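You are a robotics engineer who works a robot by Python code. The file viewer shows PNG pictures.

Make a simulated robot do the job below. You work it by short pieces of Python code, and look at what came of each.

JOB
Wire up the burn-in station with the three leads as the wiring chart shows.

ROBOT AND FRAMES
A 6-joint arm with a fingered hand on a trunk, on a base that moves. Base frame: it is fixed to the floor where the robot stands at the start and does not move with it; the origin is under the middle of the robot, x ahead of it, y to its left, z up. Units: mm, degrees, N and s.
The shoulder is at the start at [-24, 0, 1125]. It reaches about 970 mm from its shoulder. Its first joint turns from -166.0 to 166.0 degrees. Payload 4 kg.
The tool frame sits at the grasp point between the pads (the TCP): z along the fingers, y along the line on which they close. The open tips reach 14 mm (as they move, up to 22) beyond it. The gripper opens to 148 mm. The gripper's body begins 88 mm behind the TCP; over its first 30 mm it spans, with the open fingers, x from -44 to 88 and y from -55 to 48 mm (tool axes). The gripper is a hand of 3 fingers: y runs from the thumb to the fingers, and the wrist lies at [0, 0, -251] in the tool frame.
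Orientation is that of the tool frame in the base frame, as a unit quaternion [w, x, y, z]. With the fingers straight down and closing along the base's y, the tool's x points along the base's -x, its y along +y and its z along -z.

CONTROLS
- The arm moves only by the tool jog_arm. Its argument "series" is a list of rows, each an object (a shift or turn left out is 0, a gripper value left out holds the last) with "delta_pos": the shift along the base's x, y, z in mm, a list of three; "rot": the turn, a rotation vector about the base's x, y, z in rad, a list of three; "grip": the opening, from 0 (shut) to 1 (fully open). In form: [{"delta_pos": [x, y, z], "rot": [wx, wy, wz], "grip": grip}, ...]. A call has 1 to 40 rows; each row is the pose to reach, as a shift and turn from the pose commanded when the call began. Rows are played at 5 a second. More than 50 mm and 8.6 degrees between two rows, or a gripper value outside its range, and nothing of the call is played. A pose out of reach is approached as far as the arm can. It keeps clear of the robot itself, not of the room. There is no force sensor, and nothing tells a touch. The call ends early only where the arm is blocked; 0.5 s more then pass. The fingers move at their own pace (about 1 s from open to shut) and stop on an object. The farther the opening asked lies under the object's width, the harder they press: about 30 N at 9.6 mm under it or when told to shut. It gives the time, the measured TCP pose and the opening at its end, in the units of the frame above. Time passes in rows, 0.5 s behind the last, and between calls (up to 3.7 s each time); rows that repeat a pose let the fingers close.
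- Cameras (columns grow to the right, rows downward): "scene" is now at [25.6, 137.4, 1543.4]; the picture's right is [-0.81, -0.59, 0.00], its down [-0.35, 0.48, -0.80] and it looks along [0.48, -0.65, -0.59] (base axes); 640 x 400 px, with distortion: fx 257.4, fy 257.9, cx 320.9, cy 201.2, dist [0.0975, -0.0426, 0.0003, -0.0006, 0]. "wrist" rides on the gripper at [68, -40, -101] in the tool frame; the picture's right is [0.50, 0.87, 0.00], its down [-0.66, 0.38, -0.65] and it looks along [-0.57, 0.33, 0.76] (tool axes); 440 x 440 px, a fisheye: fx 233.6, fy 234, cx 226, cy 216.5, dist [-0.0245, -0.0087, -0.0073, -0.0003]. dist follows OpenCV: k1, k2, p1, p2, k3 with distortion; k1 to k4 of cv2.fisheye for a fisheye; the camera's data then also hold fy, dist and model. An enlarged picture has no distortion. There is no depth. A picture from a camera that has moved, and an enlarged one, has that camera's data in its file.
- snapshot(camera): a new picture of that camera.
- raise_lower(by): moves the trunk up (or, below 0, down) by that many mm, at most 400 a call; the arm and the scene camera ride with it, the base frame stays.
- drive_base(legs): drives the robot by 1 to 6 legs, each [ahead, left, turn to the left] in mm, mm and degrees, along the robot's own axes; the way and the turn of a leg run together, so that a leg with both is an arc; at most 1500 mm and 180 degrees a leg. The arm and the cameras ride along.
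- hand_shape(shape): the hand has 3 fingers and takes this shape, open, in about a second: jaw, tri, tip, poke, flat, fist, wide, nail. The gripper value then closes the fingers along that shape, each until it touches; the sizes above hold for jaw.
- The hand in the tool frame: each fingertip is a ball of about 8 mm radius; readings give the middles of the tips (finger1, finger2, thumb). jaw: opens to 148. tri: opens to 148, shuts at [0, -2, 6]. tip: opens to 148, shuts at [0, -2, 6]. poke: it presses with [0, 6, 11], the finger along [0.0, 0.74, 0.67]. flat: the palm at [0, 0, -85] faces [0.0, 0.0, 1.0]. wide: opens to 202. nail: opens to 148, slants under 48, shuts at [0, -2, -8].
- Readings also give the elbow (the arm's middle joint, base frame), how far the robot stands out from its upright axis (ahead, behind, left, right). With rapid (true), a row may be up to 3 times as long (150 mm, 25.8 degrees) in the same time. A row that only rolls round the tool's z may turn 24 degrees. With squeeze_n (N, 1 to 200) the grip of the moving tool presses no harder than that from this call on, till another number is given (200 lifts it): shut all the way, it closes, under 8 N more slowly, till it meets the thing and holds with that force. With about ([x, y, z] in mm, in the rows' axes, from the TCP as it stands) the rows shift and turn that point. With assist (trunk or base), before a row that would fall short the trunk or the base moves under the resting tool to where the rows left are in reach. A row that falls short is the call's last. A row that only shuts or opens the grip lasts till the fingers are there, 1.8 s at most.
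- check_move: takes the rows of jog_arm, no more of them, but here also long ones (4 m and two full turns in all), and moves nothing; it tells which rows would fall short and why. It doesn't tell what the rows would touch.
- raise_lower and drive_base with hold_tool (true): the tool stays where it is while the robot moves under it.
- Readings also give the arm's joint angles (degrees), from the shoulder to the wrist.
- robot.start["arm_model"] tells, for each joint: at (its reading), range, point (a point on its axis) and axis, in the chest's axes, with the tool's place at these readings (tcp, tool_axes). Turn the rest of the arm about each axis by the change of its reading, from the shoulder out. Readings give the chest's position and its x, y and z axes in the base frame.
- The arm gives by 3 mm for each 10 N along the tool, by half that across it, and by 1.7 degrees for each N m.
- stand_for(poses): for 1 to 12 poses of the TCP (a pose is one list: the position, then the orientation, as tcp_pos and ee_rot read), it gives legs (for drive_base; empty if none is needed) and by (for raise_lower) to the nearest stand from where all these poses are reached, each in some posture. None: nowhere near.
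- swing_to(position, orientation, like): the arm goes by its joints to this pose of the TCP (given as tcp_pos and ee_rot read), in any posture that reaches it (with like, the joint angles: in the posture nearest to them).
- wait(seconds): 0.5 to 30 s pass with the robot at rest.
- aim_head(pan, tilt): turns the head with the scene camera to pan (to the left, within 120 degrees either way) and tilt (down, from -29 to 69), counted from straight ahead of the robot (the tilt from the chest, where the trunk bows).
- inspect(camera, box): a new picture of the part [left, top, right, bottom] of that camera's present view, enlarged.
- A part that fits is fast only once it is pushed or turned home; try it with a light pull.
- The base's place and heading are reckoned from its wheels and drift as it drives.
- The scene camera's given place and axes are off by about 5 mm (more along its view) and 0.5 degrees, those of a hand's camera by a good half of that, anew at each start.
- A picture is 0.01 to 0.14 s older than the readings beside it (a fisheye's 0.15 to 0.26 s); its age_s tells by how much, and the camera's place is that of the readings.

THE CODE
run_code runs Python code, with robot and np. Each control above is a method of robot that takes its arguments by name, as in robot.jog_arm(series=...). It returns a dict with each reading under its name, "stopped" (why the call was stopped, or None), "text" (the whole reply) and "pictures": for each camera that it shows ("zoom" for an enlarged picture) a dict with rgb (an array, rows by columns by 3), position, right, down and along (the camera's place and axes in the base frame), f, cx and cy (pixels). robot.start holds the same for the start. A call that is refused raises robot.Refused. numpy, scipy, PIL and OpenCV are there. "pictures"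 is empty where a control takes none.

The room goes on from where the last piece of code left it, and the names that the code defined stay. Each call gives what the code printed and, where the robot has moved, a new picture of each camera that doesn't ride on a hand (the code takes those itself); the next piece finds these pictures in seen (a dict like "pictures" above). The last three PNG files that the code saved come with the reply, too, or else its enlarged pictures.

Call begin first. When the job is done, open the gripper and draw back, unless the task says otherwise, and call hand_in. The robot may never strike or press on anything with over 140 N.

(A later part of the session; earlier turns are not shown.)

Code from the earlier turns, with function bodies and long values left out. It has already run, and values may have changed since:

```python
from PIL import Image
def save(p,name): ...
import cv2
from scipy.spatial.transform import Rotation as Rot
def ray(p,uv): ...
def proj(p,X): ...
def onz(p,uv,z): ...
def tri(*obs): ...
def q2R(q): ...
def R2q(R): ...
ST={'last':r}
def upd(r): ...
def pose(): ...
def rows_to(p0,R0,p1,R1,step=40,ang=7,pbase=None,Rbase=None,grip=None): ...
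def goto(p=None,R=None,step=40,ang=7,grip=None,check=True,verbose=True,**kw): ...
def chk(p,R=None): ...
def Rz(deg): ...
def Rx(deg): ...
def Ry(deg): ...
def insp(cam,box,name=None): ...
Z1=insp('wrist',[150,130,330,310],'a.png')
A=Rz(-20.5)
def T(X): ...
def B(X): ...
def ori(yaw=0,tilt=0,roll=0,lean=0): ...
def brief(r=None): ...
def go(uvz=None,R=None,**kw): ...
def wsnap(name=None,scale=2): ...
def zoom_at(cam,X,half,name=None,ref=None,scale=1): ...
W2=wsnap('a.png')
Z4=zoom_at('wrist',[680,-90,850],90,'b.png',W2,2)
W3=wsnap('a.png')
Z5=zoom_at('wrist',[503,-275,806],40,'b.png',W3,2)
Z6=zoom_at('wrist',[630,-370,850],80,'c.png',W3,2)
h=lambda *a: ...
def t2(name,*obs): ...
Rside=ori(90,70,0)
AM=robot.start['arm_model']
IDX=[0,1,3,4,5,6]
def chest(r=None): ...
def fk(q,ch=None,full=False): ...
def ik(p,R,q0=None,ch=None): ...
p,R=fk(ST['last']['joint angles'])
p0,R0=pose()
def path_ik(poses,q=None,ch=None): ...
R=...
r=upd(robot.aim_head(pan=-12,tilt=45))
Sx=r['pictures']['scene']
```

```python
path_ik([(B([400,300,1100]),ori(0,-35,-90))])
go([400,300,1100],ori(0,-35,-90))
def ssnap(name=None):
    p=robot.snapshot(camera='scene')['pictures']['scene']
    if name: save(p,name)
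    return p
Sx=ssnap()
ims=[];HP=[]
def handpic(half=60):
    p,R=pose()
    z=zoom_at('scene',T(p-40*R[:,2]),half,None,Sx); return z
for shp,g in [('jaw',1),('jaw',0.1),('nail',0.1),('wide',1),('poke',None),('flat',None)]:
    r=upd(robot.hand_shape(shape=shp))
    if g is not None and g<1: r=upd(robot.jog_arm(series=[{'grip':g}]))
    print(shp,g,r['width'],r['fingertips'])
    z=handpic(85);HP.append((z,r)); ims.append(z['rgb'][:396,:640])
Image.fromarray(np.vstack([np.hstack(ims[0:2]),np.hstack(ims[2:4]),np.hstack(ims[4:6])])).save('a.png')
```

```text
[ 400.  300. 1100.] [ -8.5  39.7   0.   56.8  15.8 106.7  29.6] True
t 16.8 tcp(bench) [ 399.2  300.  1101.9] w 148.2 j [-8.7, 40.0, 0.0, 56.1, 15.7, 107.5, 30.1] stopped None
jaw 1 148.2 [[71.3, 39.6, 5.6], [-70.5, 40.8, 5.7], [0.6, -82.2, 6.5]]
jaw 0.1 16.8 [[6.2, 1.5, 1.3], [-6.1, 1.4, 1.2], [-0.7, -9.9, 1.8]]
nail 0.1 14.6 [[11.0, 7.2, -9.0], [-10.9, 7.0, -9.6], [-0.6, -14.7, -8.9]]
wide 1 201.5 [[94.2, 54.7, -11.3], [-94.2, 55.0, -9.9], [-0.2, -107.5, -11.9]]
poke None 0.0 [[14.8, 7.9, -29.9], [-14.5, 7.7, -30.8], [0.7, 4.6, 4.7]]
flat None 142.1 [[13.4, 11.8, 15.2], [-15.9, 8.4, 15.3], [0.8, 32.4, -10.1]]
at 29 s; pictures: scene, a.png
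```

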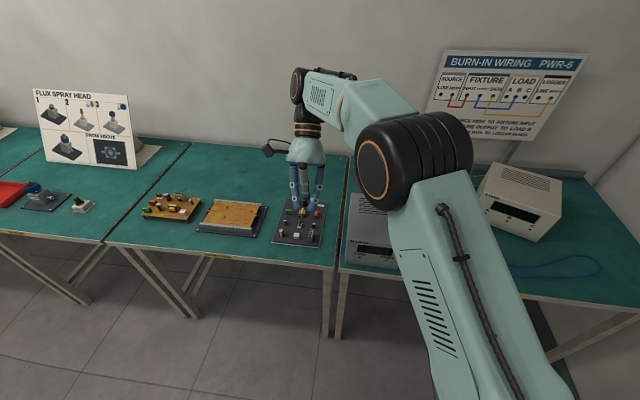

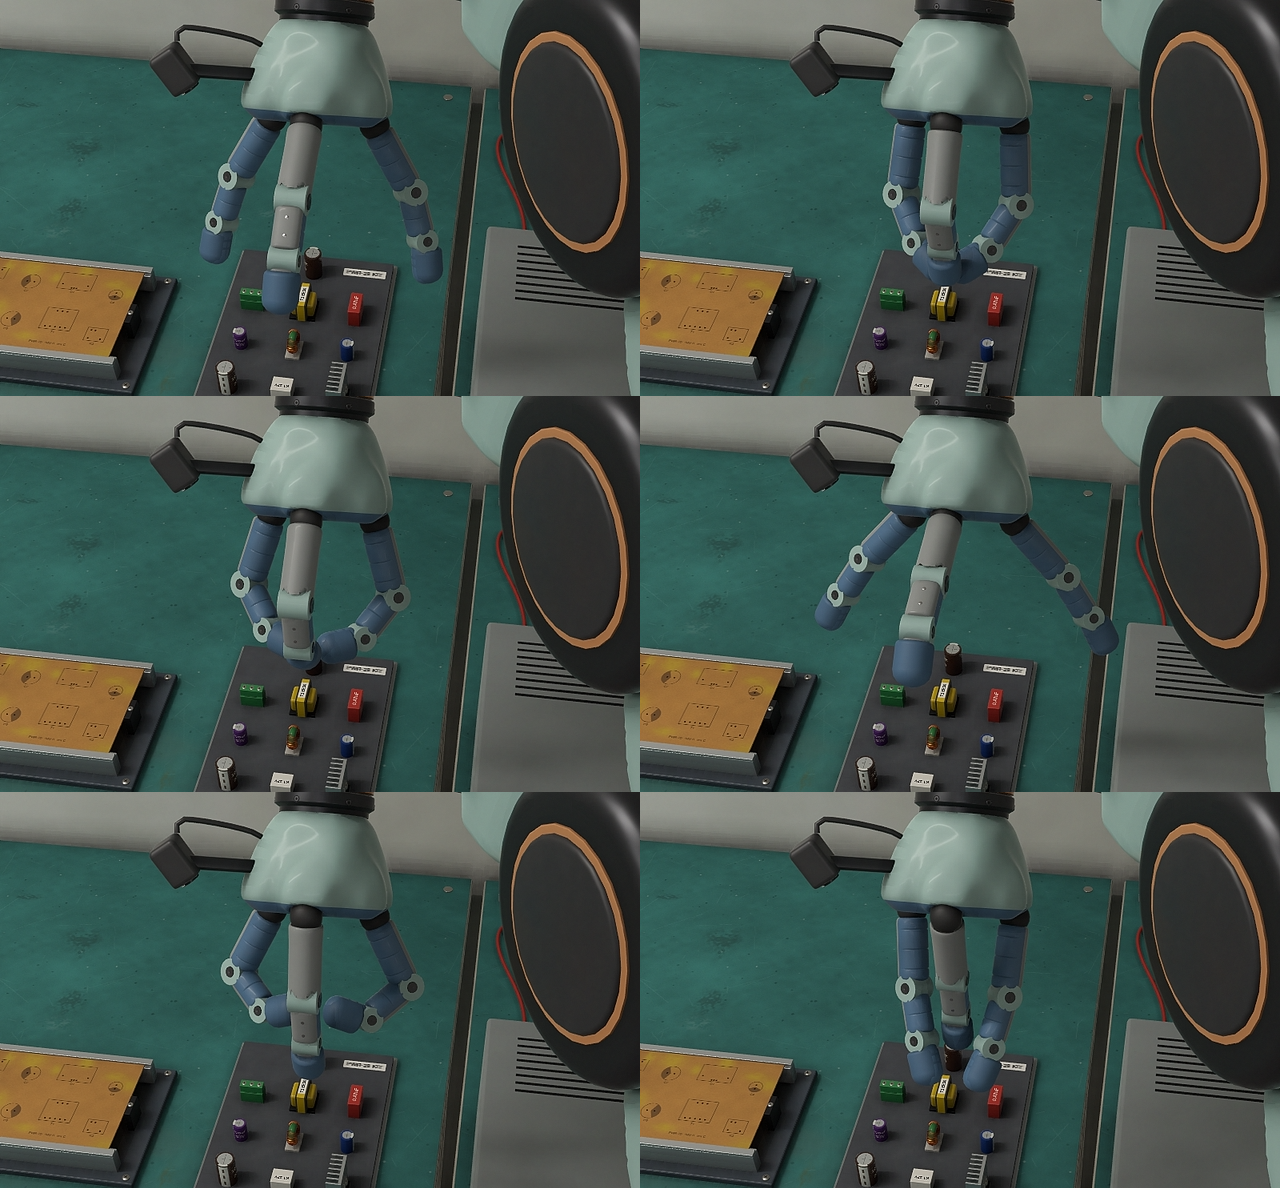

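```python
FM={}
for shp in ['jaw','tri','tip','nail']:
    r=upd(robot.hand_shape(shape=shp))
    for g in [0.6,0.4,0.3,0.2,0.15,0.1,0.05,0]:
        r=upd(robot.jog_arm(series=[{'grip':g}]*3))
        FM[shp,g]=r['fingertips']
        print(shp,g,r['width'],r['fingertips'])
```

```text
jaw 0.6 88.9 [[45.1, 26.6, 6.3], [-44.6, 25.7, 6.6], [-0.4, -52.0, 5.7]]
jaw 0.4 58.4 [[31.4, 17.0, 6.6], [-32.1, 18.5, 6.4], [0.6, -36.8, 5.6]]
jaw 0.3 44.7 [[26.0, 14.9, 5.5], [-25.7, 15.6, 6.4], [0.4, -29.6, 5.8]]
jaw 0.2 29.5 [[18.5, 10.6, 6.0], [-18.6, 11.1, 4.5], [0.5, -23.7, 6.0]]
jaw 0.15 21.1 [[15.5, 10.8, 5.7], [-17.3, 9.0, 6.1], [-0.6, -19.4, 6.6]]
jaw 0.1 14.0 [[12.8, 6.6, 6.5], [-12.9, 6.1, 6.3], [-0.2, -15.0, 6.0]]
jaw 0.05 6.4 [[9.0, 6.1, 6.3], [-10.4, 5.9, 5.8], [-0.2, -10.6, 6.2]]
jaw 0 0.0 [[5.3, 2.9, 4.7], [-5.0, 2.9, 6.7], [0.1, -5.1, 5.1]]
tri 0.6 88.4 [[45.4, 26.0, 6.1], [-44.9, 25.8, 5.9], [-0.8, -51.8, 5.8]]
tri 0.4 58.6 [[32.0, 17.2, 6.2], [-32.1, 19.2, 6.5], [-0.5, -37.4, 5.6]]
tri 0.3 44.2 [[26.3, 14.6, 6.6], [-25.5, 16.0, 5.6], [0.0, -29.9, 6.5]]
tri 0.2 29.4 [[20.6, 10.8, 5.4], [-20.1, 11.7, 5.9], [-0.6, -23.1, 6.1]]
tri 0.15 22.3 [[16.7, 8.9, 6.4], [-15.6, 8.9, 5.9], [-0.8, -19.2, 5.4]]
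tri 0.1 13.4 [[13.0, 6.3, 5.7], [-13.5, 6.4, 6.3], [0.8, -14.7, 5.9]]
tri 0.05 6.8 [[8.9, 4.1, 4.6], [-8.8, 4.0, 4.8], [-0.1, -11.1, 6.2]]
tri 0 0.0 [[4.7, 4.0, 5.5], [-5.0, 3.6, 6.7], [-0.1, -5.0, 5.2]]
tip 0.6 88.6 [[45.4, 26.2, 6.7], [-45.1, 25.9, 6.1], [-1.1, -51.4, 6.0]]
tip 0.4 58.7 [[31.7, 17.9, 5.6], [-32.2, 19.4, 6.3], [0.3, -37.5, 6.7]]
tip 0.3 43.7 [[25.6, 14.8, 5.9], [-26.0, 14.4, 5.7], [0.1, -30.1, 6.5]]
tip 0.2 31.4 [[19.3, 11.8, 5.5], [-18.8, 11.0, 5.2], [-0.3, -23.1, 6.3]]
tip 0.15 21.8 [[15.6, 9.3, 6.3], [-15.6, 8.8, 5.7], [-0.4, -19.1, 6.1]]
tip 0.1 14.8 [[12.2, 7.0, 4.8], [-12.0, 7.0, 5.8], [0.5, -15.0, 5.3]]
tip 0.05 8.3 [[9.8, 5.7, 5.8], [-9.0, 6.0, 6.5], [0.5, -11.9, 6.6]]
tip 0 0.1 [[5.0, 2.6, 4.6], [-4.8, 2.8, 5.2], [-0.1, -5.1, 4.3]]
nail 0.6 89.3 [[44.7, 25.9, 5.8], [-44.8, 25.6, 5.5], [-0.5, -52.9, 6.0]]
nail 0.4 56.9 [[33.6, 19.7, -2.2], [-31.7, 18.4, -1.7], [-0.3, -36.2, -1.4]]
nail 0.3 42.0 [[25.2, 15.1, -8.3], [-26.7, 15.2, -8.9], [0.0, -30.0, -7.9]]
nail 0.2 28.9 [[19.7, 10.7, -7.8], [-19.6, 11.3, -7.9], [0.8, -23.6, -7.7]]
nail 0.15 20.6 [[17.0, 8.6, -7.9], [-16.0, 9.0, -9.0], [0.1, -18.6, -8.6]]
nail 0.1 14.2 [[12.9, 7.0, -8.6], [-12.8, 7.8, -8.3], [0.0, -14.6, -7.9]]
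nail 0.05 6.7 [[9.7, 5.7, -8.0], [-10.1, 4.5, -7.9], [0.1, -12.2, -7.9]]
nail 0 0.1 [[5.8, 3.3, -8.2], [-4.6, 2.3, -8.8], [-0.3, -6.0, -8.2]]
at 78 s; pictures: scene
```

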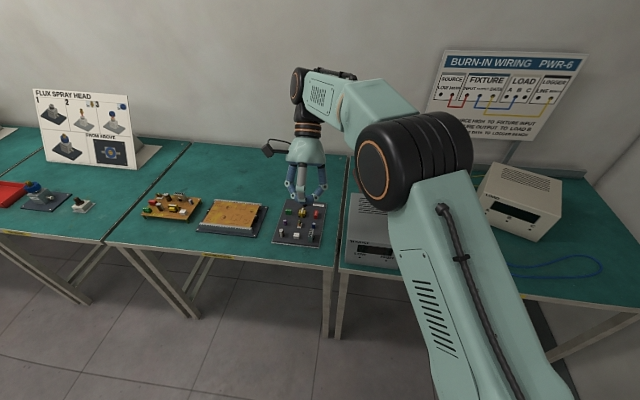

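```python
r=upd(robot.hand_shape(shape='jaw'))
ims=[];HQ=[]
for shp,g in [('jaw',0.12),('jaw',0.25),('nail',0.12),('wide',0.87)]:
    r=upd(robot.hand_shape(shape=shp)); r=upd(robot.jog_arm(series=[{'grip':g}]*5))
    print(shp,g,r['width'],r['fingertips'])
    z=handpic(56 if shp!='wide' else 80);HQ.append((z,r)); ims.append(z['rgb'][:396,:640])
Image.fromarray(np.vstack([np.hstack(ims[0:2]),np.hstack(ims[2:4])])).save('a.png')
r=upd(robot.hand_shape(shape='nail')); r=upd(robot.jog_arm(series=[{'grip':0.2}]*5))
Wn=wsnap()
z=insp('wrist',[170,170,290,290]); Image.fromarray(z['rgb']).resize((880,880),Image.LANCZOS).save('b.png')
```

```text
jaw 0.12 17.6 [[14.3, 8.4, 5.5], [-13.9, 7.5, 5.9], [-0.7, -17.6, 6.2]]
jaw 0.25 38.2 [[22.7, 12.8, 5.2], [-22.3, 12.7, 6.5], [0.1, -26.4, 6.4]]
nail 0.12 18.3 [[16.0, 8.3, -8.2], [-13.9, 8.7, -7.6], [-0.1, -16.8, -8.3]]
wide 0.87 176.0 [[82.7, 48.0, -3.0], [-83.2, 48.0, -2.8], [0.4, -95.5, -3.1]]
at 99 s; pictures: scene, a.png, b.png
```

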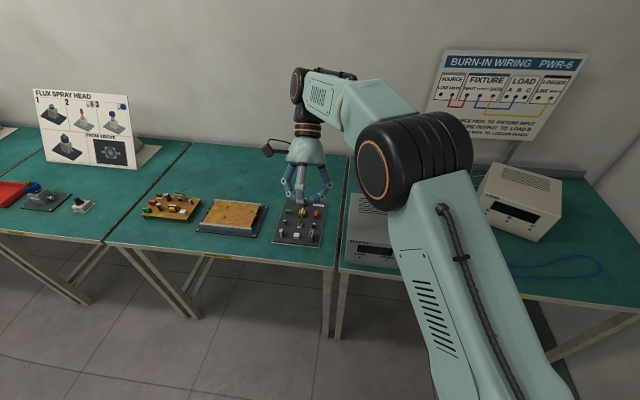

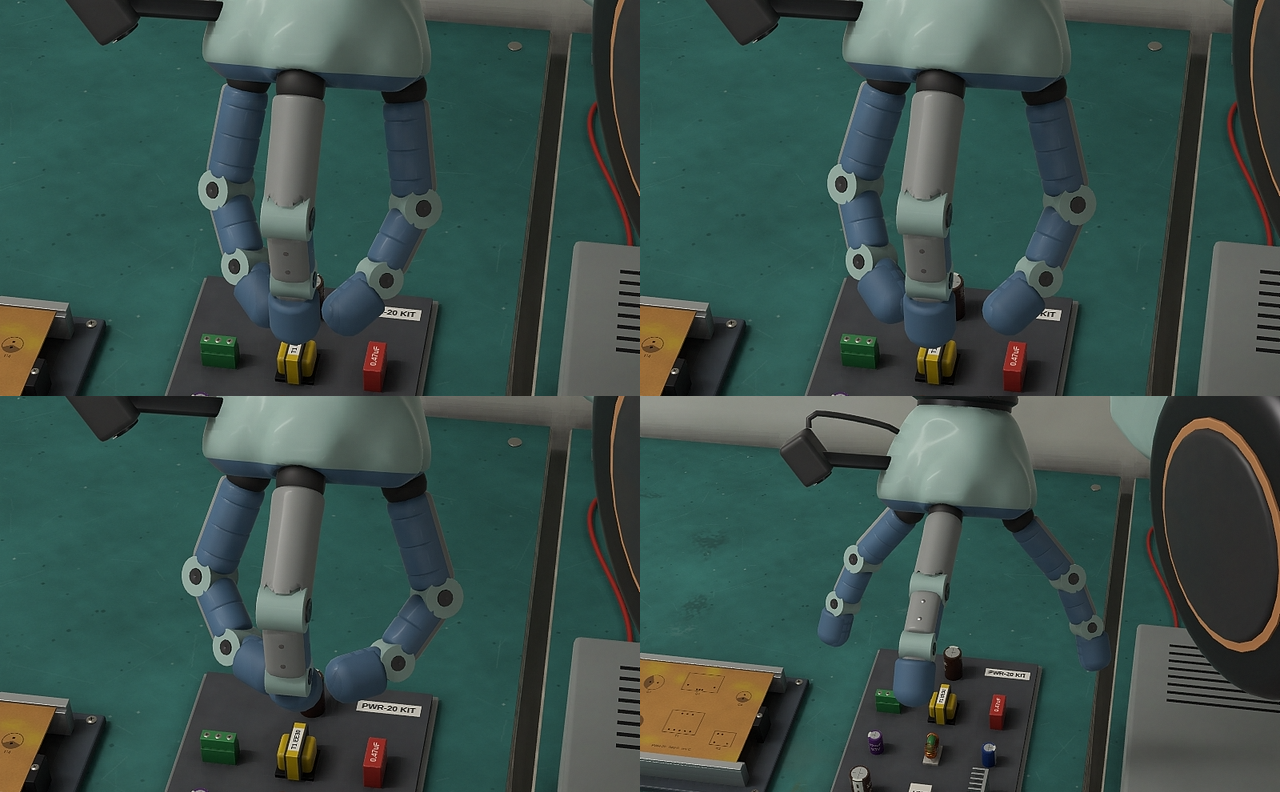

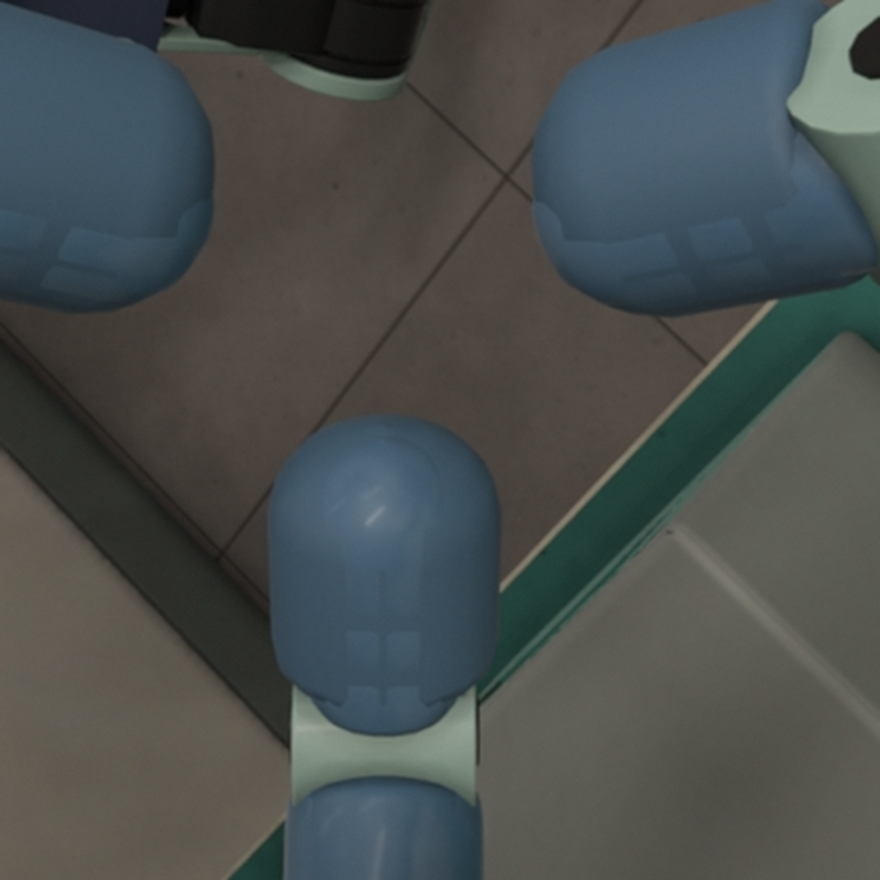

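```python
def finger2_pts(z,r,uvs):
    p,R=np.array(r['tcp_pos']),q2R(r['ee_rot'])
    e=np.array([-0.866,0.5,0]); n=np.array([0.5,0.866,0])
    out=[]
    for uv,off in uvs:
        d=R.T@ray(z,uv); o=R.T@(z['position']-p)
        t=(off-o@n)/(d@n); X=o+t*d; out.append((X@e,X[2]))
    return np.array(out)
print(finger2_pts(*HQ[0],[((404,90),0),((424,208),-9),((386,280),-8),((348,312),0)]))
print(finger2_pts(*HQ[1],[((404,90),0),((1076-640,204),-9),((1046-640,279),-8),((1008-640,310),0)]))
print(finger2_pts(*HQ[2],[((404,90),0),((444,597-396),-9),((398,663-396),-8),((351,677-396),0)]))
print(finger2_pts(*HQ[3],[((1018-640,519-396),0),((1073-640,578-396),-9),((1091-640,627-396),-8),((1094-640,655-396),0)]))
print(finger2_pts(*HP[0],[((375,126),0),((416,192),-9),((427,241),-8),((427,268),0)]))
```

```text
[[ 35.1 -85.8]
 [ 44.3 -38.4]
 [ 30.2  -7.8]
 [ 17.5   7.4]]
[[ 35.1 -85.8]
 [ 49.6 -40.2]
 [ 39.1  -8.2]
 [ 26.4   6.6]]
[[ 35.1 -85.8]
 [ 53.1 -41.5]
 [ 35.1 -13.3]
 [ 17.8  -5.8]]
[[ 35.1 -85.4]
 [ 69.8 -52.9]
 [ 85.4 -23.2]
 [ 93.4  -4.4]]
[[ 35.3 -86.1]
 [ 63.  -46.8]
 [ 74.3 -15.3]
 [ 80.    4.1]]
at 99 s; pictures: none, as the robot has not moved
```

```python
FT={'jaw':np.array([[6,37,-37.5,20,-9,6],[17,44.3,-38.4,30,-8,6],[26.4,49.6,-40,39,-8,6],[50,58,-43,58,-10,6],[82,64,-46,76,-14,6],[96,71,-52,87,-22,-3],[108,77,-60,95,-30,-11]]),
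    'nail':np.array([[6,47,-39,25,-14,-8],[17,53,-41.5,35,-13.3,-8],[30,60,-45,47,-15,-8],[52,58,-43,59,-10,6],[82,64,-46,76,-14,6]])}
def hand_spheres(rr,shape='jaw'):
    t=FT[shape]; f=lambda k:np.interp(rr,t[:,0],t[:,k])
    J=np.array([[35,-86],[f(1),f(2)],[f(3),f(4)],[rr,f(5)]]); S=[];N=[]
    for nm,e in (('f1',[0.866,0.5]),('f2',[-0.866,0.5]),('th',[0,-1])):
        for k in range(3):
            for s in np.linspace(0,1,5)[(0 if k==0 else 1):]:
                q=J[k]*(1-s)+J[k+1]*s; S.append([e[0]*q[0],e[1]*q[0],q[1],9.3 if k==2 else 10]);N.append(f'{nm}.{k}')
    for zz in (-98,-115,-130):
        for a in np.arange(0,360,30): S.append([38*np.cos(np.radians(a)),38*np.sin(np.radians(a)),zz,11]);N.append('palm')
    for zz in (-150,-175): S.append([0,0,zz,40]);N.append('flange')
    for zz in (-200,-225,-251): S.append([0,0,zz,55]);N.append('wrist')
    S.append([75,-44,-110,22]);N.append('cam')
    S.append([70,-41,-128,12]);N.append('cam')
    return np.array(S),N
ZT=795.
BOX={'source':dict(c=[538,105],yaw=0,size=[198,168],top=925),
     'logger':dict(c=[535,-79],yaw=0,size=[199,149],top=903),
     'fixture':dict(c=[773,-84],yaw=6,size=[198,252],top=877),
     'pcbs':dict(c=[778,-84],yaw=6,size=[70,175],top=905),
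     'load':dict(c=[757,-390],yaw=-22,size=[200,215],top=922),
     'rail':dict(c=[1000,-300],yaw=0,size=[24,1000],top=830),
     'wall':dict(c=[1120,-300],yaw=0,size=[200,3000],top=3000),
     'kit':dict(c=[600,340],yaw=0,size=[280,170],top=840),
     'table':dict(c=[717,0],yaw=0,size=[600,1550],top=ZT)}
def box_d(b,X):
    L=(X-np.array([*b['c'],0]))@Rz(b['yaw'])
    zb=b.get('bot',ZT-40)
    q=np.abs(np.c_[L[:,0],L[:,1],L[:,2]-(b['top']+zb)/2])-np.array([b['size'][0]/2,b['size'][1]/2,(b['top']-zb)/2])
    return np.linalg.norm(np.maximum(q,0),axis=1)+np.minimum(q.max(1),0)
def clear(uvz,R,rr,shape='jaw',show=True,lim=40):
    S,N=hand_spheres(rr,shape); X=np.array(uvz)+S[:,:3]@(A.T@R).T; out={}
    for k,b in BOX.items():
        d=box_d(b,X)-S[:,3]; i=d.argmin(); out[k]=(round(float(d[i]),1),N[i])
    if show: print({k:v for k,v in out.items() if v[0]<lim})
    return out
def clear_path(a,Ra,b,Rb,rr,shape='jaw',lim=40):
    rv=Rot.from_matrix(Rb@Ra.T).as_rotvec(); best={}
    for t in np.linspace(0,1,21):
        o=clear(np.array(a)*(1-t)+np.array(b)*t,Rot.from_rotvec(rv*t).as_matrix()@Ra,rr,shape,False)
        for k,v in o.items():
            if k not in best or v[0]<best[k][0]: best[k]=v
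    print('   clear',{k:v for k,v in best.items() if v[0]<lim}); return best
def plan(poses,rr,shape='jaw'):
    p,R=pose(); a=T(p); q=None
    for b,Rb in poses:
        q=path_ik([(B(b),Rb)],q); clear_path(a,R,b,Rb,rr,shape); a,R=b,Rb
views=[([500,-100,1060],ori(0,0,-60)),
 ([560,-320,990],ori(-20,0,-30)),([560,-300,900],ori(-20,10,-30)),([570,-370,900],ori(10,20,-30)),([560,-270,960],ori(-50,20,-30)),
 ([560,-330,920],ori(-20,45,-90)),([580,-330,920],ori(-20,55,-150)),([560,-330,930],ori(-20,30,-210)),([520,-330,960],ori(-20,45,-90)),([570,-340,920],ori(-20,35,30)),([570,-340,920],ori(-20,55,90)),([570,-340,960],ori(-20,10,60))]
plan(views,82)
```

```text
[ 500. -100. 1060.] [ 32.   21.2   0.   90.4   4.5  62.  -43.4] True
   clear {}
[ 560. -320.  990.] [ 49.8  48.1   0.   56.5   6.1  70.6 -71.2] True
   clear {}
[ 560. -300.  900.] [ 47.9  45.7   0.   77.8  10.2  41.8 -73.8] True
   clear {'load': (23.6, 'f2.2')}
[ 570. -370.  900.] [  57.3   51.3    0.    70.5   30.5   43.8 -126.2] True
   clear {'load': (4.5, 'f2.2')}
[ 560. -270.  960.] [ 41.7  34.7   0.   89.1  -8.7  33.3 -23.6] True
   clear {'load': (4.5, 'f2.2')}
[ 560. -330.  920.] [  52.4   38.1    0.   106.6  138.6   19.1 -144.2] True
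   clear {}
[ 580. -330.  920.] [  51.4   41.3    0.   108.2  156.5   31.9 -101. ] True
   clear {}
[ 560. -330.  930.] [51.9 37.7  0.  95.1 41.2 16.4 73.3] True
   clear {}
[ 520. -330.  960.] [  55.6   30.4    0.   113.8  131.3   20.  -139.2] True
   clear {}
[ 570. -340.  920.] [  52.4   39.5    0.    96.3   69.1   12.4 -194.7] False
   clear {}
[ 570. -340.  920.] [  53.1   41.2    0.   108.9  154.3   32.7 -340. ] False
   clear {}
[ 570. -340.  960.] [  51.3   45.6    0.    67.5    9.7   52.6 -165.3] False
   clear {'load': (39.3, 'th.2')}
at 99 s; pictures: none, as the robot has not moved
```

```python
r=upd(robot.hand_shape(shape='jaw'))
views=[([500,-100,1060],ori(0,0,-60)),
 ([560,-320,990],ori(-20,0,-30)),([550,-300,890],ori(-20,10,-30)),([545,-390,890],ori(10,15,-30)),([545,-280,960],ori(-50,20,-30)),
 ([570,-330,920],ori(-20,25,-90)),([575,-330,910],ori(-20,30,-150)),([570,-330,930],ori(-20,25,-210)),([520,-330,960],ori(-20,20,-90)),([570,-340,920],ori(-20,25,30)),([560,-340,960],ori(-20,10,45))]
plan(views,82)
def blob(z,c0,dark=True,rad=14,win=60):
    g=cv2.GaussianBlur(z['rgb'].astype(np.float32).mean(2),(0,0),1.0)
    H,W=g.shape; x0,y0=int(max(0,c0[0]-win)),int(max(0,c0[1]-win)); sub=g[y0:int(c0[1]+win),x0:int(c0[0]+win)]
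    bg=np.percentile(sub,70); lo=np.percentile(sub,0.5); m=(sub<(bg+lo)/2).astype(np.uint8)
    n,lab,st,cen=cv2.connectedComponentsWithStats(m); best=None
    for i in range(1,n):
        if st[i,4]<40: continue
        cs,_=cv2.findContours((lab==i).astype(np.uint8),cv2.RETR_EXTERNAL,cv2.CHAIN_APPROX_NONE)
        if len(cs[0])<6: continue
        e=cv2.fitEllipse(cs[0]); fill=st[i,4]/(np.pi*(e[1][0]+1)*(e[1][1]+1)/4)
        if not 0.88<fill<1.12: continue
        c=cen[i]+[x0,y0]; d=np.linalg.norm(c-c0)
        if best is None or d<best[0]: best=(d,c,e[1])
    return best
```

```text
[ 500. -100. 1060.] [ 32.   21.2   0.   90.4   4.5  62.  -43.4] True
   clear {}
[ 560. -320.  990.] [ 49.8  48.1   0.   56.5   6.1  70.6 -71.2] True
   clear {}
[ 550. -300.  890.] [ 48.3  45.4   0.   80.4  10.8  39.6 -74.8] True
   clear {'load': (28.9, 'f2.2')}
[ 545. -390.  890.] [  58.7   52.7    0.    68.4   24.2   47.1 -122.8] True
   clear {'load': (18.8, 'f2.2')}
[ 545. -280.  960.] [ 43.2  33.5   0.   91.7  -7.9  31.8 -25.6] True
   clear {'load': (18.8, 'f2.2')}
[ 570. -330.  920.] [ 51.   40.9   0.   88.3  25.4  23.  -30.4] True
   clear {}
[ 575. -330.  910.] [50.9 41.1  0.  92.1 40.9 15.6 14.4] True
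   clear {'load': (20.1, 'f1.2')}
[ 570. -330.  930.] [51.1 40.   0.  88.2 24.4 24.1 90.6] True
   clear {'load': (20.1, 'f1.2')}
[ 520. -330.  960.] [ 53.8  33.8   0.   93.1  20.4  30.4 -28. ] True
   clear {}
[ 570. -340.  920.] [  51.8   41.6    0.    87.    25.7   23.9 -151.3] True
   clear {'load': (39.5, 'f2.2')}
[ 560. -340.  960.] [  51.8   44.2    0.    70.4   10.    51.2 -151.2] True
   clear {}
at 100 s; pictures: scene
```

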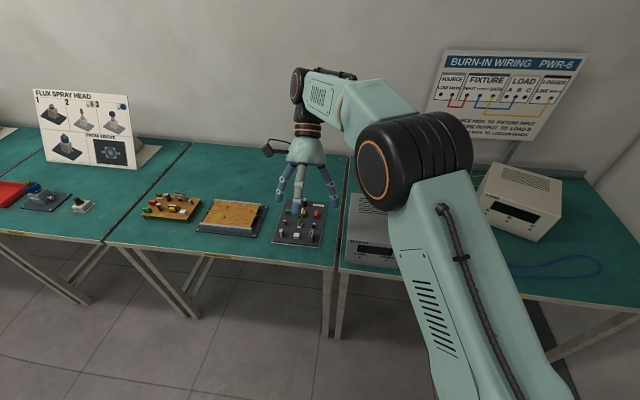

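```python
HOLE={'A':np.array([698.2,-287.5,829]),'B':np.array([674.6,-350.7,828]),'C':np.array([650,-413,828])}
CAL=[];tiles=[]
for i,(a,R) in enumerate(views):
    go(a,R,verbose=False)
    if i==0: continue
    r=upd(robot.wait(seconds=0.6)); brief(r)
    w=wsnap(); row=[]
    for k,X in HOLE.items():
        z=zoom_at('wrist',X,37,None,w); c=proj(z,B(X)); b=blob(z,c,win=75)
        im=z['rgb'].copy()
        if b: cv2.drawMarker(im,tuple(int(x) for x in b[1]),(255,0,0),cv2.MARKER_CROSS,12,1)
        CAL.append(dict(i=i,k=k,z=z,r=r,w=w,uv=None if not b else b[1],ax=None if not b else b[2]))
        row.append(cv2.resize(im,(220,220),interpolation=cv2.INTER_AREA))
    tiles.append(np.hstack(row))
Image.fromarray(np.hstack([np.vstack(tiles[:5]),np.vstack(tiles[5:])])).save('a.png')
```

```text
t 104.9 tcp(bench) [ 560.6 -319.8  990.2] w 146.5 j [49.9, 48.4, 0.0, 55.9, 6.2, 71.0, -71.2] stopped None
t 106.5 tcp(bench) [ 549.8 -300.7  890.2] w 146.5 j [48.3, 45.3, 0.0, 80.6, 10.7, 39.2, -74.9] stopped None
t 108.5 tcp(bench) [ 543.1 -390.7  889.6] w 146.5 j [58.9, 52.7, 0.0, 68.4, 24.3, 47.3, -123.0] stopped None
t 111.3 tcp(bench) [ 545.9 -280.4  958.8] w 146.5 j [43.2, 33.8, 0.0, 91.3, -8.4, 31.9, -25.1] stopped None
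t 113.3 tcp(bench) [ 571.2 -330.6  919.6] w 146.5 j [51.1, 41.0, 0.0, 87.9, 25.5, 23.4, -30.5] stopped None
t 116.0 tcp(bench) [ 575.2 -328.8  912.5] w 146.5 j [50.8, 40.9, 0.0, 92.0, 39.4, 15.9, 15.8] stopped None
t 118.9 tcp(bench) [ 570.1 -330.   928.9] w 146.5 j [51.0, 39.9, 0.0, 88.4, 23.9, 23.8, 91.1] stopped None
t 123.5 tcp(bench) [ 520.5 -330.8  959.9] w 146.5 j [53.8, 33.9, 0.0, 92.7, 20.1, 30.9, -27.8] stopped None
t 128.1 tcp(bench) [ 568.3 -338.4  919.9] w 146.5 j [51.8, 41.5, 0.0, 87.1, 25.0, 24.1, -150.4] stopped None
t 129.8 tcp(bench) [ 560.2 -340.2  959.9] w 146.5 j [51.9, 44.2, 0.0, 70.4, 10.2, 51.0, -151.5] stopped None
at 130 s; pictures: scene, a.png
```

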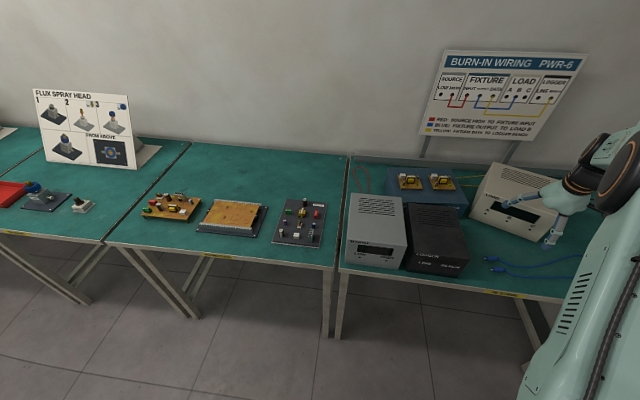

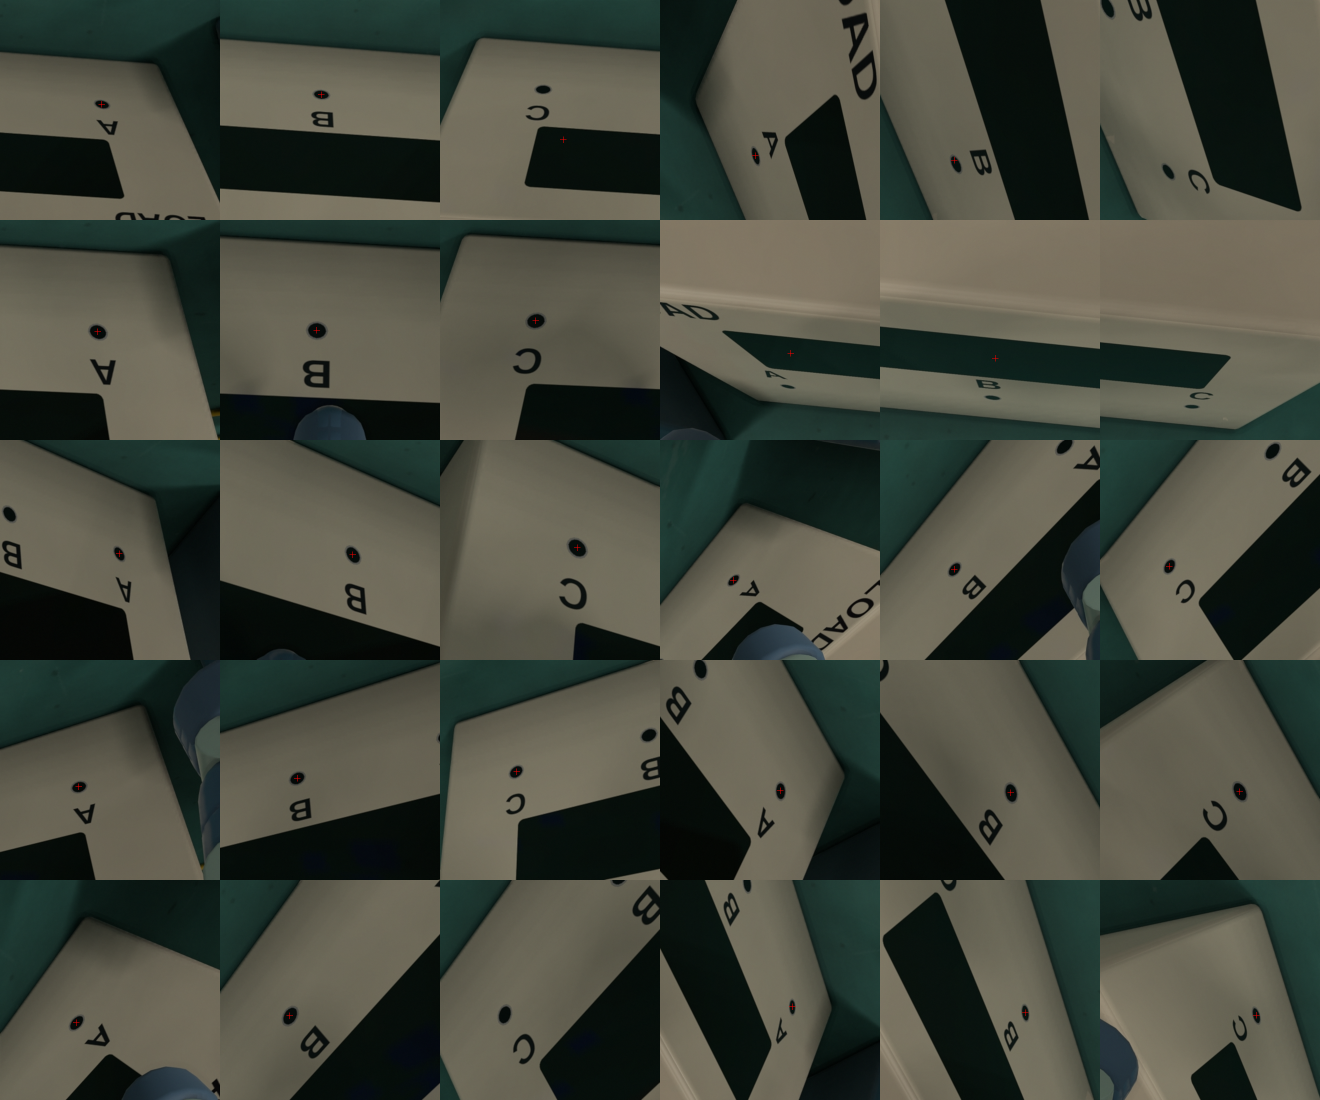

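```python
seeds=[(102,104),(321,94),(543,89),(98,332),(317,330),(536,321),(119,553),(353,554),(577,547),(79,787),(297,778),(516,772),(76,1022),(290,1016),(504,1014),
(756,156),(956,164),(1168,172),(787,386),(993,397),(1192,406),(733,580),(954,569),(1169,566),(781,791),(1011,793),(1240,791),(792,1007),(1025,1013),(1256,1015)]
def blob2(z,c0,win=26):
    g=cv2.GaussianBlur(z['rgb'].astype(np.float32).mean(2),(0,0),0.8)
    x0,y0=int(max(0,c0[0]-win)),int(max(0,c0[1]-win)); sub=g[y0:int(c0[1]+win),x0:int(c0[0]+win)]
    cx,cy=int(round(c0[0]-x0)),int(round(c0[1]-y0))
    lo=sub[cy-2:cy+3,cx-2:cx+3].min(); bg=np.percentile(sub,65); m=(sub<(bg+lo)/2).astype(np.uint8)
    n,lab,st,cen=cv2.connectedComponentsWithStats(m)
    i=min(range(1,n),key=lambda i:np.linalg.norm(cen[i]-[cx,cy]))
    cs,_=cv2.findContours((lab==i).astype(np.uint8),cv2.RETR_EXTERNAL,cv2.CHAIN_APPROX_NONE); e=cv2.fitEllipse(cs[0])
    return cen[i]+[x0,y0],np.array(e[1])+1
for c,s in zip(CAL,seeds):
    s=(np.array(s)%220)*2+0.5; c['uv'],c['ax']=blob2(c['z'],s)
def Cam(p): return np.array([p['right'],p['down'],p['along']]).T
print([ (q2R(c['r']['ee_rot']).T@(c['z']['position']-np.array(c['r']['tcp_pos']))).round(1).tolist() for c in CAL[::3]])
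def fixcam(p,x):
    C=Cam(p); C2=C@Rot.from_rotvec(np.radians(x[3:6])).as_matrix()
    q=dict(p); q['position']=np.array(p['position'])+C@x[:3]; q['right'],q['down'],q['along']=C2.T; return q
from scipy.optimize import least_squares
def res(x,prior=True):
    out=[]
    for c in CAL:
        q=fixcam(c['z'],x[:6]); X=B(x[6+3*'ABC'.index(c['k']):][:3]); d=ray(q,c['uv']); v=X-q['position']
        out+=list(v-d*(v@d))
    if prior: out+=list(x[:3]/3*0.4)+list(x[3:6]/0.3*0.4)
    return np.array(out)
x0=np.r_[np.zeros(6),HOLE['A'],HOLE['B'],HOLE['C']]
s0=least_squares(lambda y:res(np.r_[np.zeros(6),y]),x0[6:]); print('no calib',s0.x,np.linalg.norm(res(np.r_[np.zeros(6),s0.x],False).reshape(-1,3),axis=1))
s=least_squares(res,x0); print(s.x.round(2).tolist()); print(np.linalg.norm(res(s.x,False).reshape(-1,3),axis=1))
print(np.sqrt(np.diag(np.linalg.inv(s.jac.T@s.jac)))*0.4)
print([round(float(c['ax'].max()/c['z']['f']*((B(s.x[6+3*'ABC'.index(c['k']):][:3])-c['z']['position'])@c['z']['along'])),1) for c in CAL])
```

```text
[[69.2, -39.3, -101.4], [69.2, -39.9, -101.2], [70.2, -39.1, -101.6], [68.9, -40.0, -101.6], [67.6, -40.3, -102.6], [67.9, -40.0, -101.9], [67.5, -38.1, -102.2], [69.1, -41.6, -103.2], [69.5, -38.9, -101.6], [68.8, -39.5, -101.3]]
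no calib [ 678.2 -287.   844.9  650.8 -345.   845.2  623.4 -402.9  845.4] [1.3 1.4 1.6 1.4 1.1 0.9 2.2 2.2 2.1 1.2 1.2 1.4 2.1 2.  1.8 2.8 2.6 2.4
 3.5 3.7 3.7 2.1 2.2 2.3 2.7 2.7 2.8 3.3 3.6 3.7]
[2.38, -0.04, -4.63, -0.11, -0.07, 0.38, 680.86, -285.14, 844.85, 652.69, -344.34, 844.78, 624.54, -403.41, 844.71]
[0.3 0.2 0.3 0.8 0.7 0.6 0.6 0.7 0.8 0.4 0.3 0.4 0.4 0.4 0.4 0.5 0.4 0.5
 0.4 0.3 0.1 0.4 0.4 0.3 0.5 0.4 0.2 0.5 0.6 0.7]
[0.6 0.7 0.7 0.1 0.1 0.1 0.4 0.3 0.6 0.3 0.2 0.6 0.3 0.3 0.6]
[6.8, 6.6, 6.8, 6.7, 6.6, 6.8, 6.7, 6.6, 6.6, 7.1, 6.7, 6.6, 8.1, 7.0, 6.6, 8.5, 7.0, 6.5, 7.0, 6.4, 6.4, 8.4, 7.4, 6.8, 6.5, 6.7, 7.3, 6.5, 6.7, 7.4]
at 130 s; pictures: none, as the robot has not moved
```

```python
XW=s.x[:6].copy()
# rotation noise between the readings and the picture's pose
Ms=[q2R(c['r']['ee_rot']).T@Cam(c['z']) for c in CAL[::3]]
Mm=Rot.from_matrix(Ms).mean()
print([np.degrees((Rot.from_matrix(M)*Mm.inv()).as_rotvec()).round(2).tolist() for M in Ms])
def res2(x):
    out=[]
    for c in CAL:
        q=fixcam(c['z'],x[:6]); q['f']=q['f']*(1+x[15]/100); X=B(x[6+3*'ABC'.index(c['k']):][:3]); d=ray(q,c['uv']); v=X-q['position']
        out+=list(v-d*(v@d))
    return np.array(out+list(x[:3]/3*0.4)+list(x[3:6]/0.3*0.4))
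s2=least_squares(res2,np.r_[s.x,0]); print(s2.x.round(2).tolist(),s2.cost,s.cost)
r1=robot.wait(seconds=0.5); w1=wsnap(); r2=robot.wait(seconds=0.5); w2=wsnap()
print(r1['tcp_pos'],r2['tcp_pos'],w1['position'],w2['position'],r1['ee_rot'],r2['ee_rot'])
cw=lambda p:fixcam(p,XW)
# plug tips in the calibration overview pictures
ims=[cv2.resize(c['w']['rgb'],(440,440)) for c in CAL[::3]]
Image.fromarray(np.vstack([np.hstack(ims[0:3]),np.hstack(ims[3:6]),np.hstack(ims[6:9])])).save('a.png')
```

```text
[[0.07, 0.0, 0.04], [-0.05, 0.01, 0.12], [-0.04, 0.19, 0.09], [0.0, -0.03, -0.06], [-0.07, -0.04, -0.22], [-0.11, -0.07, 0.01], [-0.06, -0.01, 0.11], [0.01, 0.09, -0.03], [0.16, -0.07, 0.06], [0.09, -0.07, -0.12]]
[2.41, -0.12, -4.11, -0.12, -0.08, 0.38, 680.83, -285.17, 844.87, 652.7, -344.35, 844.75, 624.53, -403.42, 844.68, -0.23] 3.8077650299217995 3.8227763166749003
[405.6, -514.8, 959.9] [405.6, -514.8, 959.9] [ 326.7 -548.3 1055.8] [ 326.7 -548.3 1055.8] [0.066, -0.04, 0.995, -0.06] [0.066, -0.04, 0.995, -0.06]
at 131 s; pictures: scene, a.png
```

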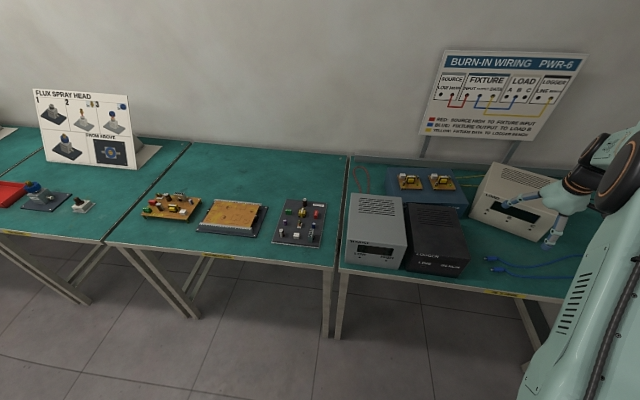

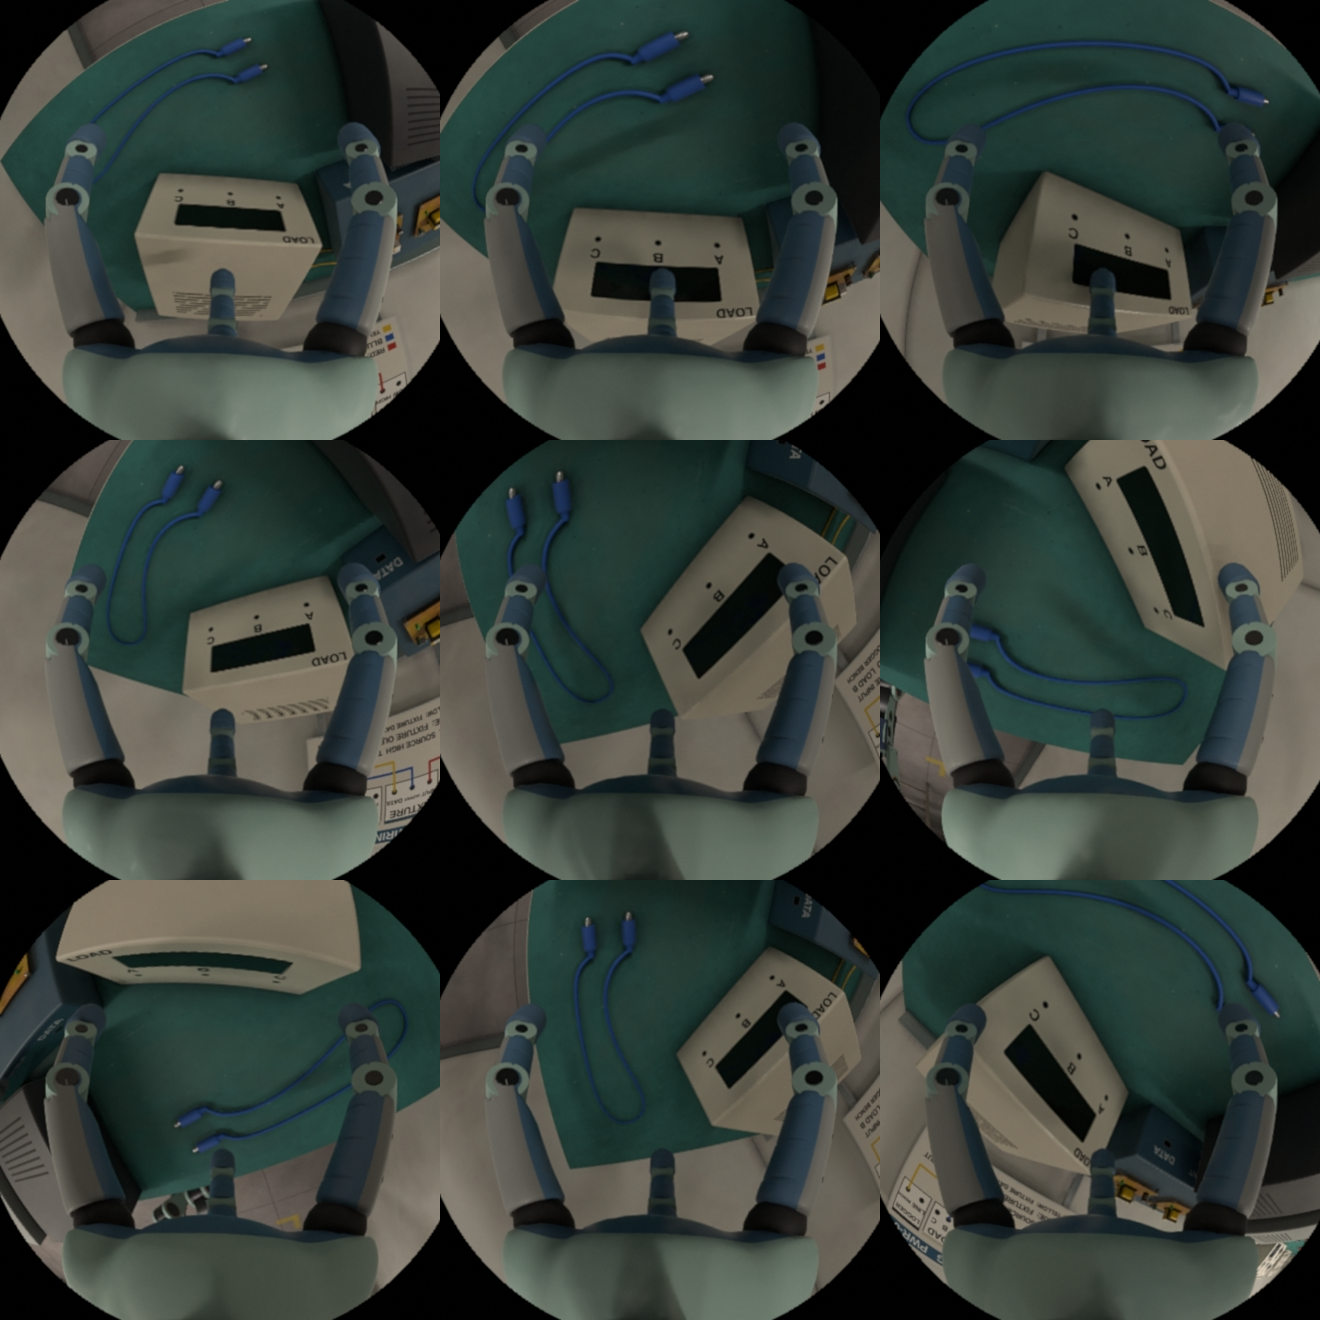

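```python
WV=[cw(c['w']) for c in CAL[::3]]
m=lambda x,y:(x%440,y%440)
t2('tip1',(cw(Z5),h(543,256)),(WV[0],m(251,39)),(WV[1],m(688,35)),(WV[3],m(181,466)),(WV[4],m(513,488)),(WV[6],m(194,1151)),(WV[7],m(589,918)))
t2('tip2',(cw(Z5),h(528,610)),(WV[0],m(267,66)),(WV[1],m(713,77)),(WV[3],m(219,481)),(WV[4],m(561,471)),(WV[6],m(175,1127)),(WV[7],m(628,912)))
t2('load BFR',(cw(Z6),h(215,226)),(WV[0],m(160,174)),(WV[1],m(574,208)),(WV[2],m(1046,172)),(WV[4],m(641,631)),(WV[7],m(678,1054)),(WV[8],m(1049,956)))
t2('load BFL',(WV[0],m(299,182)),(WV[1],m(743,217)),(WV[4],m(748,496)),(WV[7],m(772,949)),(WV[8],m(1128,1091)))
t2('load TFR',(WV[0],m(135,232)),(WV[4],m(678,717)),(WV[7],m(713,1128)),(WV[6],m(360,936)))
t2('load TFL',(WV[0],m(322,248)),(WV[4],m(857,593)),(WV[7],m(860,1008)),(WV[6],m(57,956)))
t2('table corner',(WV[0],m(1,160)),(WV[7],m(570,1168)),(WV[5],m(1187,763)))
t2('fixTFR',(cw(W3),h(625,553)),(cw(Z1),(54,139)),(cw(Z4),h(60,603)))
t2('fixTFL',(cw(Z1),(341,243)),(cw(Z4),h(864,526)))
t2('logTBR',(cw(Z1),(165,122)),(cw(Z4),h(189,444)))
t2('logTBL',(cw(Z1),(333,213)),(cw(Z4),h(790,451)))
t2('DATA',(cw(Z1),(117,140)),(cw(Z4),h(227,540)),(WV[3],m(381,558)),(WV[8],m(1169,1143)))
t2('srcTBR',(cw(Z1),(374,243)),(cw(W2),h(645,243)))
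t2('fixTBL',(cw(Z1),(243,398)),(cw(W2),h(592,497)))
```

```text
tip1 [ 476.7 -255.8  805.3] [2.2, 1.5, 1.3, 1.1, 1.0, 1.2, 1.3]
tip2 [ 514.9 -248.6  805.9] [2.6, 1.4, 0.7, 0.9, 1.2, 1.7, 1.0]
load BFR [ 609.1 -438.6  802.3] [3.0, 0.7, 1.3, 1.3, 1.2, 2.4, 1.0]
load BFL [ 699.3 -250.4  801.5] [4.5, 1.4, 1.2, 4.9, 2.2]
load TFR [ 624.9 -460.5  915.4] [10.4, 7.7, 4.3, 11.6]
load TFL [ 683.1 -259.6  952.6] [8.0, 5.9, 10.6, 8.5]
table corner [ 411.4 -783.2  793.5] [5.4, 3.4, 8.6]
fixTFR [ 683.4 -219.4  879. ] [1.5, 2.7, 1.9]
fixTFL [659.9  31.1 880.4] [1.1, 1.1]
logTBR [ 628.2 -153.6  908.6] [0.4, 0.4]
logTBL [635.5   0.4 894.7] [1.1, 1.1]
DATA [ 675.1 -174.4  845. ] [1.6, 1.3, 0.8, 1.0]
srcTBR [632.1  19.9 933.8] [0.2, 0.2]
fixTBL [847.8  43.7 889.1] [0.6, 0.6]
at 131 s; pictures: none, as the robot has not moved
```

```python
ZT=800.
BOX['table']['top']=800; BOX['load']=dict(c=[743,-388],yaw=-25.5,size=[200,212],top=935); BOX['source']['top']=932; BOX['logger']['top']=906; BOX['fixture'].update(c=[768,-84],top=882)
def settle(t=0.6): return upd(robot.wait(seconds=t))
def wshot():
    settle(); return cw(wsnap())
def wzoom(X,half=37,name=None,ref=None,scale=2):
    return cw(zoom_at('wrist',X,half,name,ref,scale))
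def rect(p,u0,u1,v0,v1,z,res=1.0,grid=50,gain=1.5):
    us=np.arange(u1,u0,-res); vs=np.arange(v1,v0,-res); U,V=np.meshgrid(us,vs,indexing='ij')
    X=B(np.c_[U.ravel(),V.ravel(),np.full(U.size,z)]); uv=proj(p,X).astype(np.float32)
    uv[((X-p['position'])@p['along'])<=0]=-10
    im=cv2.remap(p['rgb'],uv[:,0].reshape(U.shape),uv[:,1].reshape(U.shape),cv2.INTER_CUBIC)
    im=(255*np.clip(im/255*gain,0,1)**0.8).astype(np.uint8)
    if grid:
        ov=im.copy()
        for u in np.arange(np.ceil(u0/grid)*grid,u1,grid):
            y=int(round((u1-u)/res)); cv2.line(ov,(0,y),(im.shape[1],y),(255,255,255),1); cv2.putText(im,str(int(u)),(2,y-2),0,0.4,(255,255,0),1);cv2.putText(ov,str(int(u)),(2,y-2),0,0.4,(255,255,0),1)
        for v in np.arange(np.ceil(v0/grid)*grid,v1,grid):
            x=int(round((v1-v)/res)); cv2.line(ov,(x,0),(x,im.shape[0]),(255,255,255),1); cv2.putText(im,str(int(v)),(x+2,12),0,0.4,(255,255,0),1);cv2.putText(ov,str(int(v)),(x+2,12),0,0.4,(255,255,0),1)
        im=cv2.addWeighted(im,0.75,ov,0.25,0)
    return im
def show(name,*ims,axis=1):
    if axis==1:
        H=max(i.shape[0] for i in ims); ims=[np.pad(i,((0,H-i.shape[0]),(0,4),(0,0))) for i in ims]; Image.fromarray(np.hstack(ims)).save(name)
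    else:
        W=max(i.shape[1] for i in ims); ims=[np.pad(i,((0,4),(0,W-i.shape[1]),(0,0))) for i in ims]; Image.fromarray(np.vstack(ims)).save(name)
P=[([520,-300,1050],ori(0,0,-30)),([500,-90,1060],ori(0,-20,-30)),([520,60,1060],ori(0,-15,-30))]
plan(P,82)
go(*P[0]); go(*P[1]); Wa=wshot(); Za=wzoom([535,-79,905],110)
go(*P[2]); Wb=wshot(); Zb=wzoom([535,20,915],130)
show('a.png',rect(Za,400,720,-220,100,905,0.5,20),rect(Zb,400,720,-220,100,905,0.5,20))
show('b.png',rect(Wa,400,720,-60,260,930,0.5,20),rect(Zb,400,720,-60,260,930,0.5,20))
```

```text
[ 520. -300. 1050.] [ 50.6  36.7   0.   67.9   6.2  70.7 -91.9] True
   clear {'load': (27.3, 'th.2')}
[ 500.  -90. 1060.] [ 29.3  34.9   0.   69.    0.6  89.3 -69.4] True
   clear {}
[ 520.   60. 1060.] [ 14.7  33.5   0.   69.1   3.4  85.  -55.1] True
   clear {}
t 132.9 tcp(bench) [ 519.7 -302.4 1051.1] w 146.5 j [50.8, 36.9, 0.0, 67.4, 6.3, 71.1, -91.9] stopped None
t 134.6 tcp(bench) [ 501.5  -88.9 1059.6] w 146.5 j [29.2, 34.9, 0.0, 68.6, 0.4, 89.3, -69.4] stopped None
t 136.4 tcp(bench) [ 520.    60.3 1060.2] w 146.5 j [14.6, 33.5, 0.0, 68.8, 3.2, 85.5, -55.0] stopped None
at 137 s; pictures: scene, a.png, b.png
```

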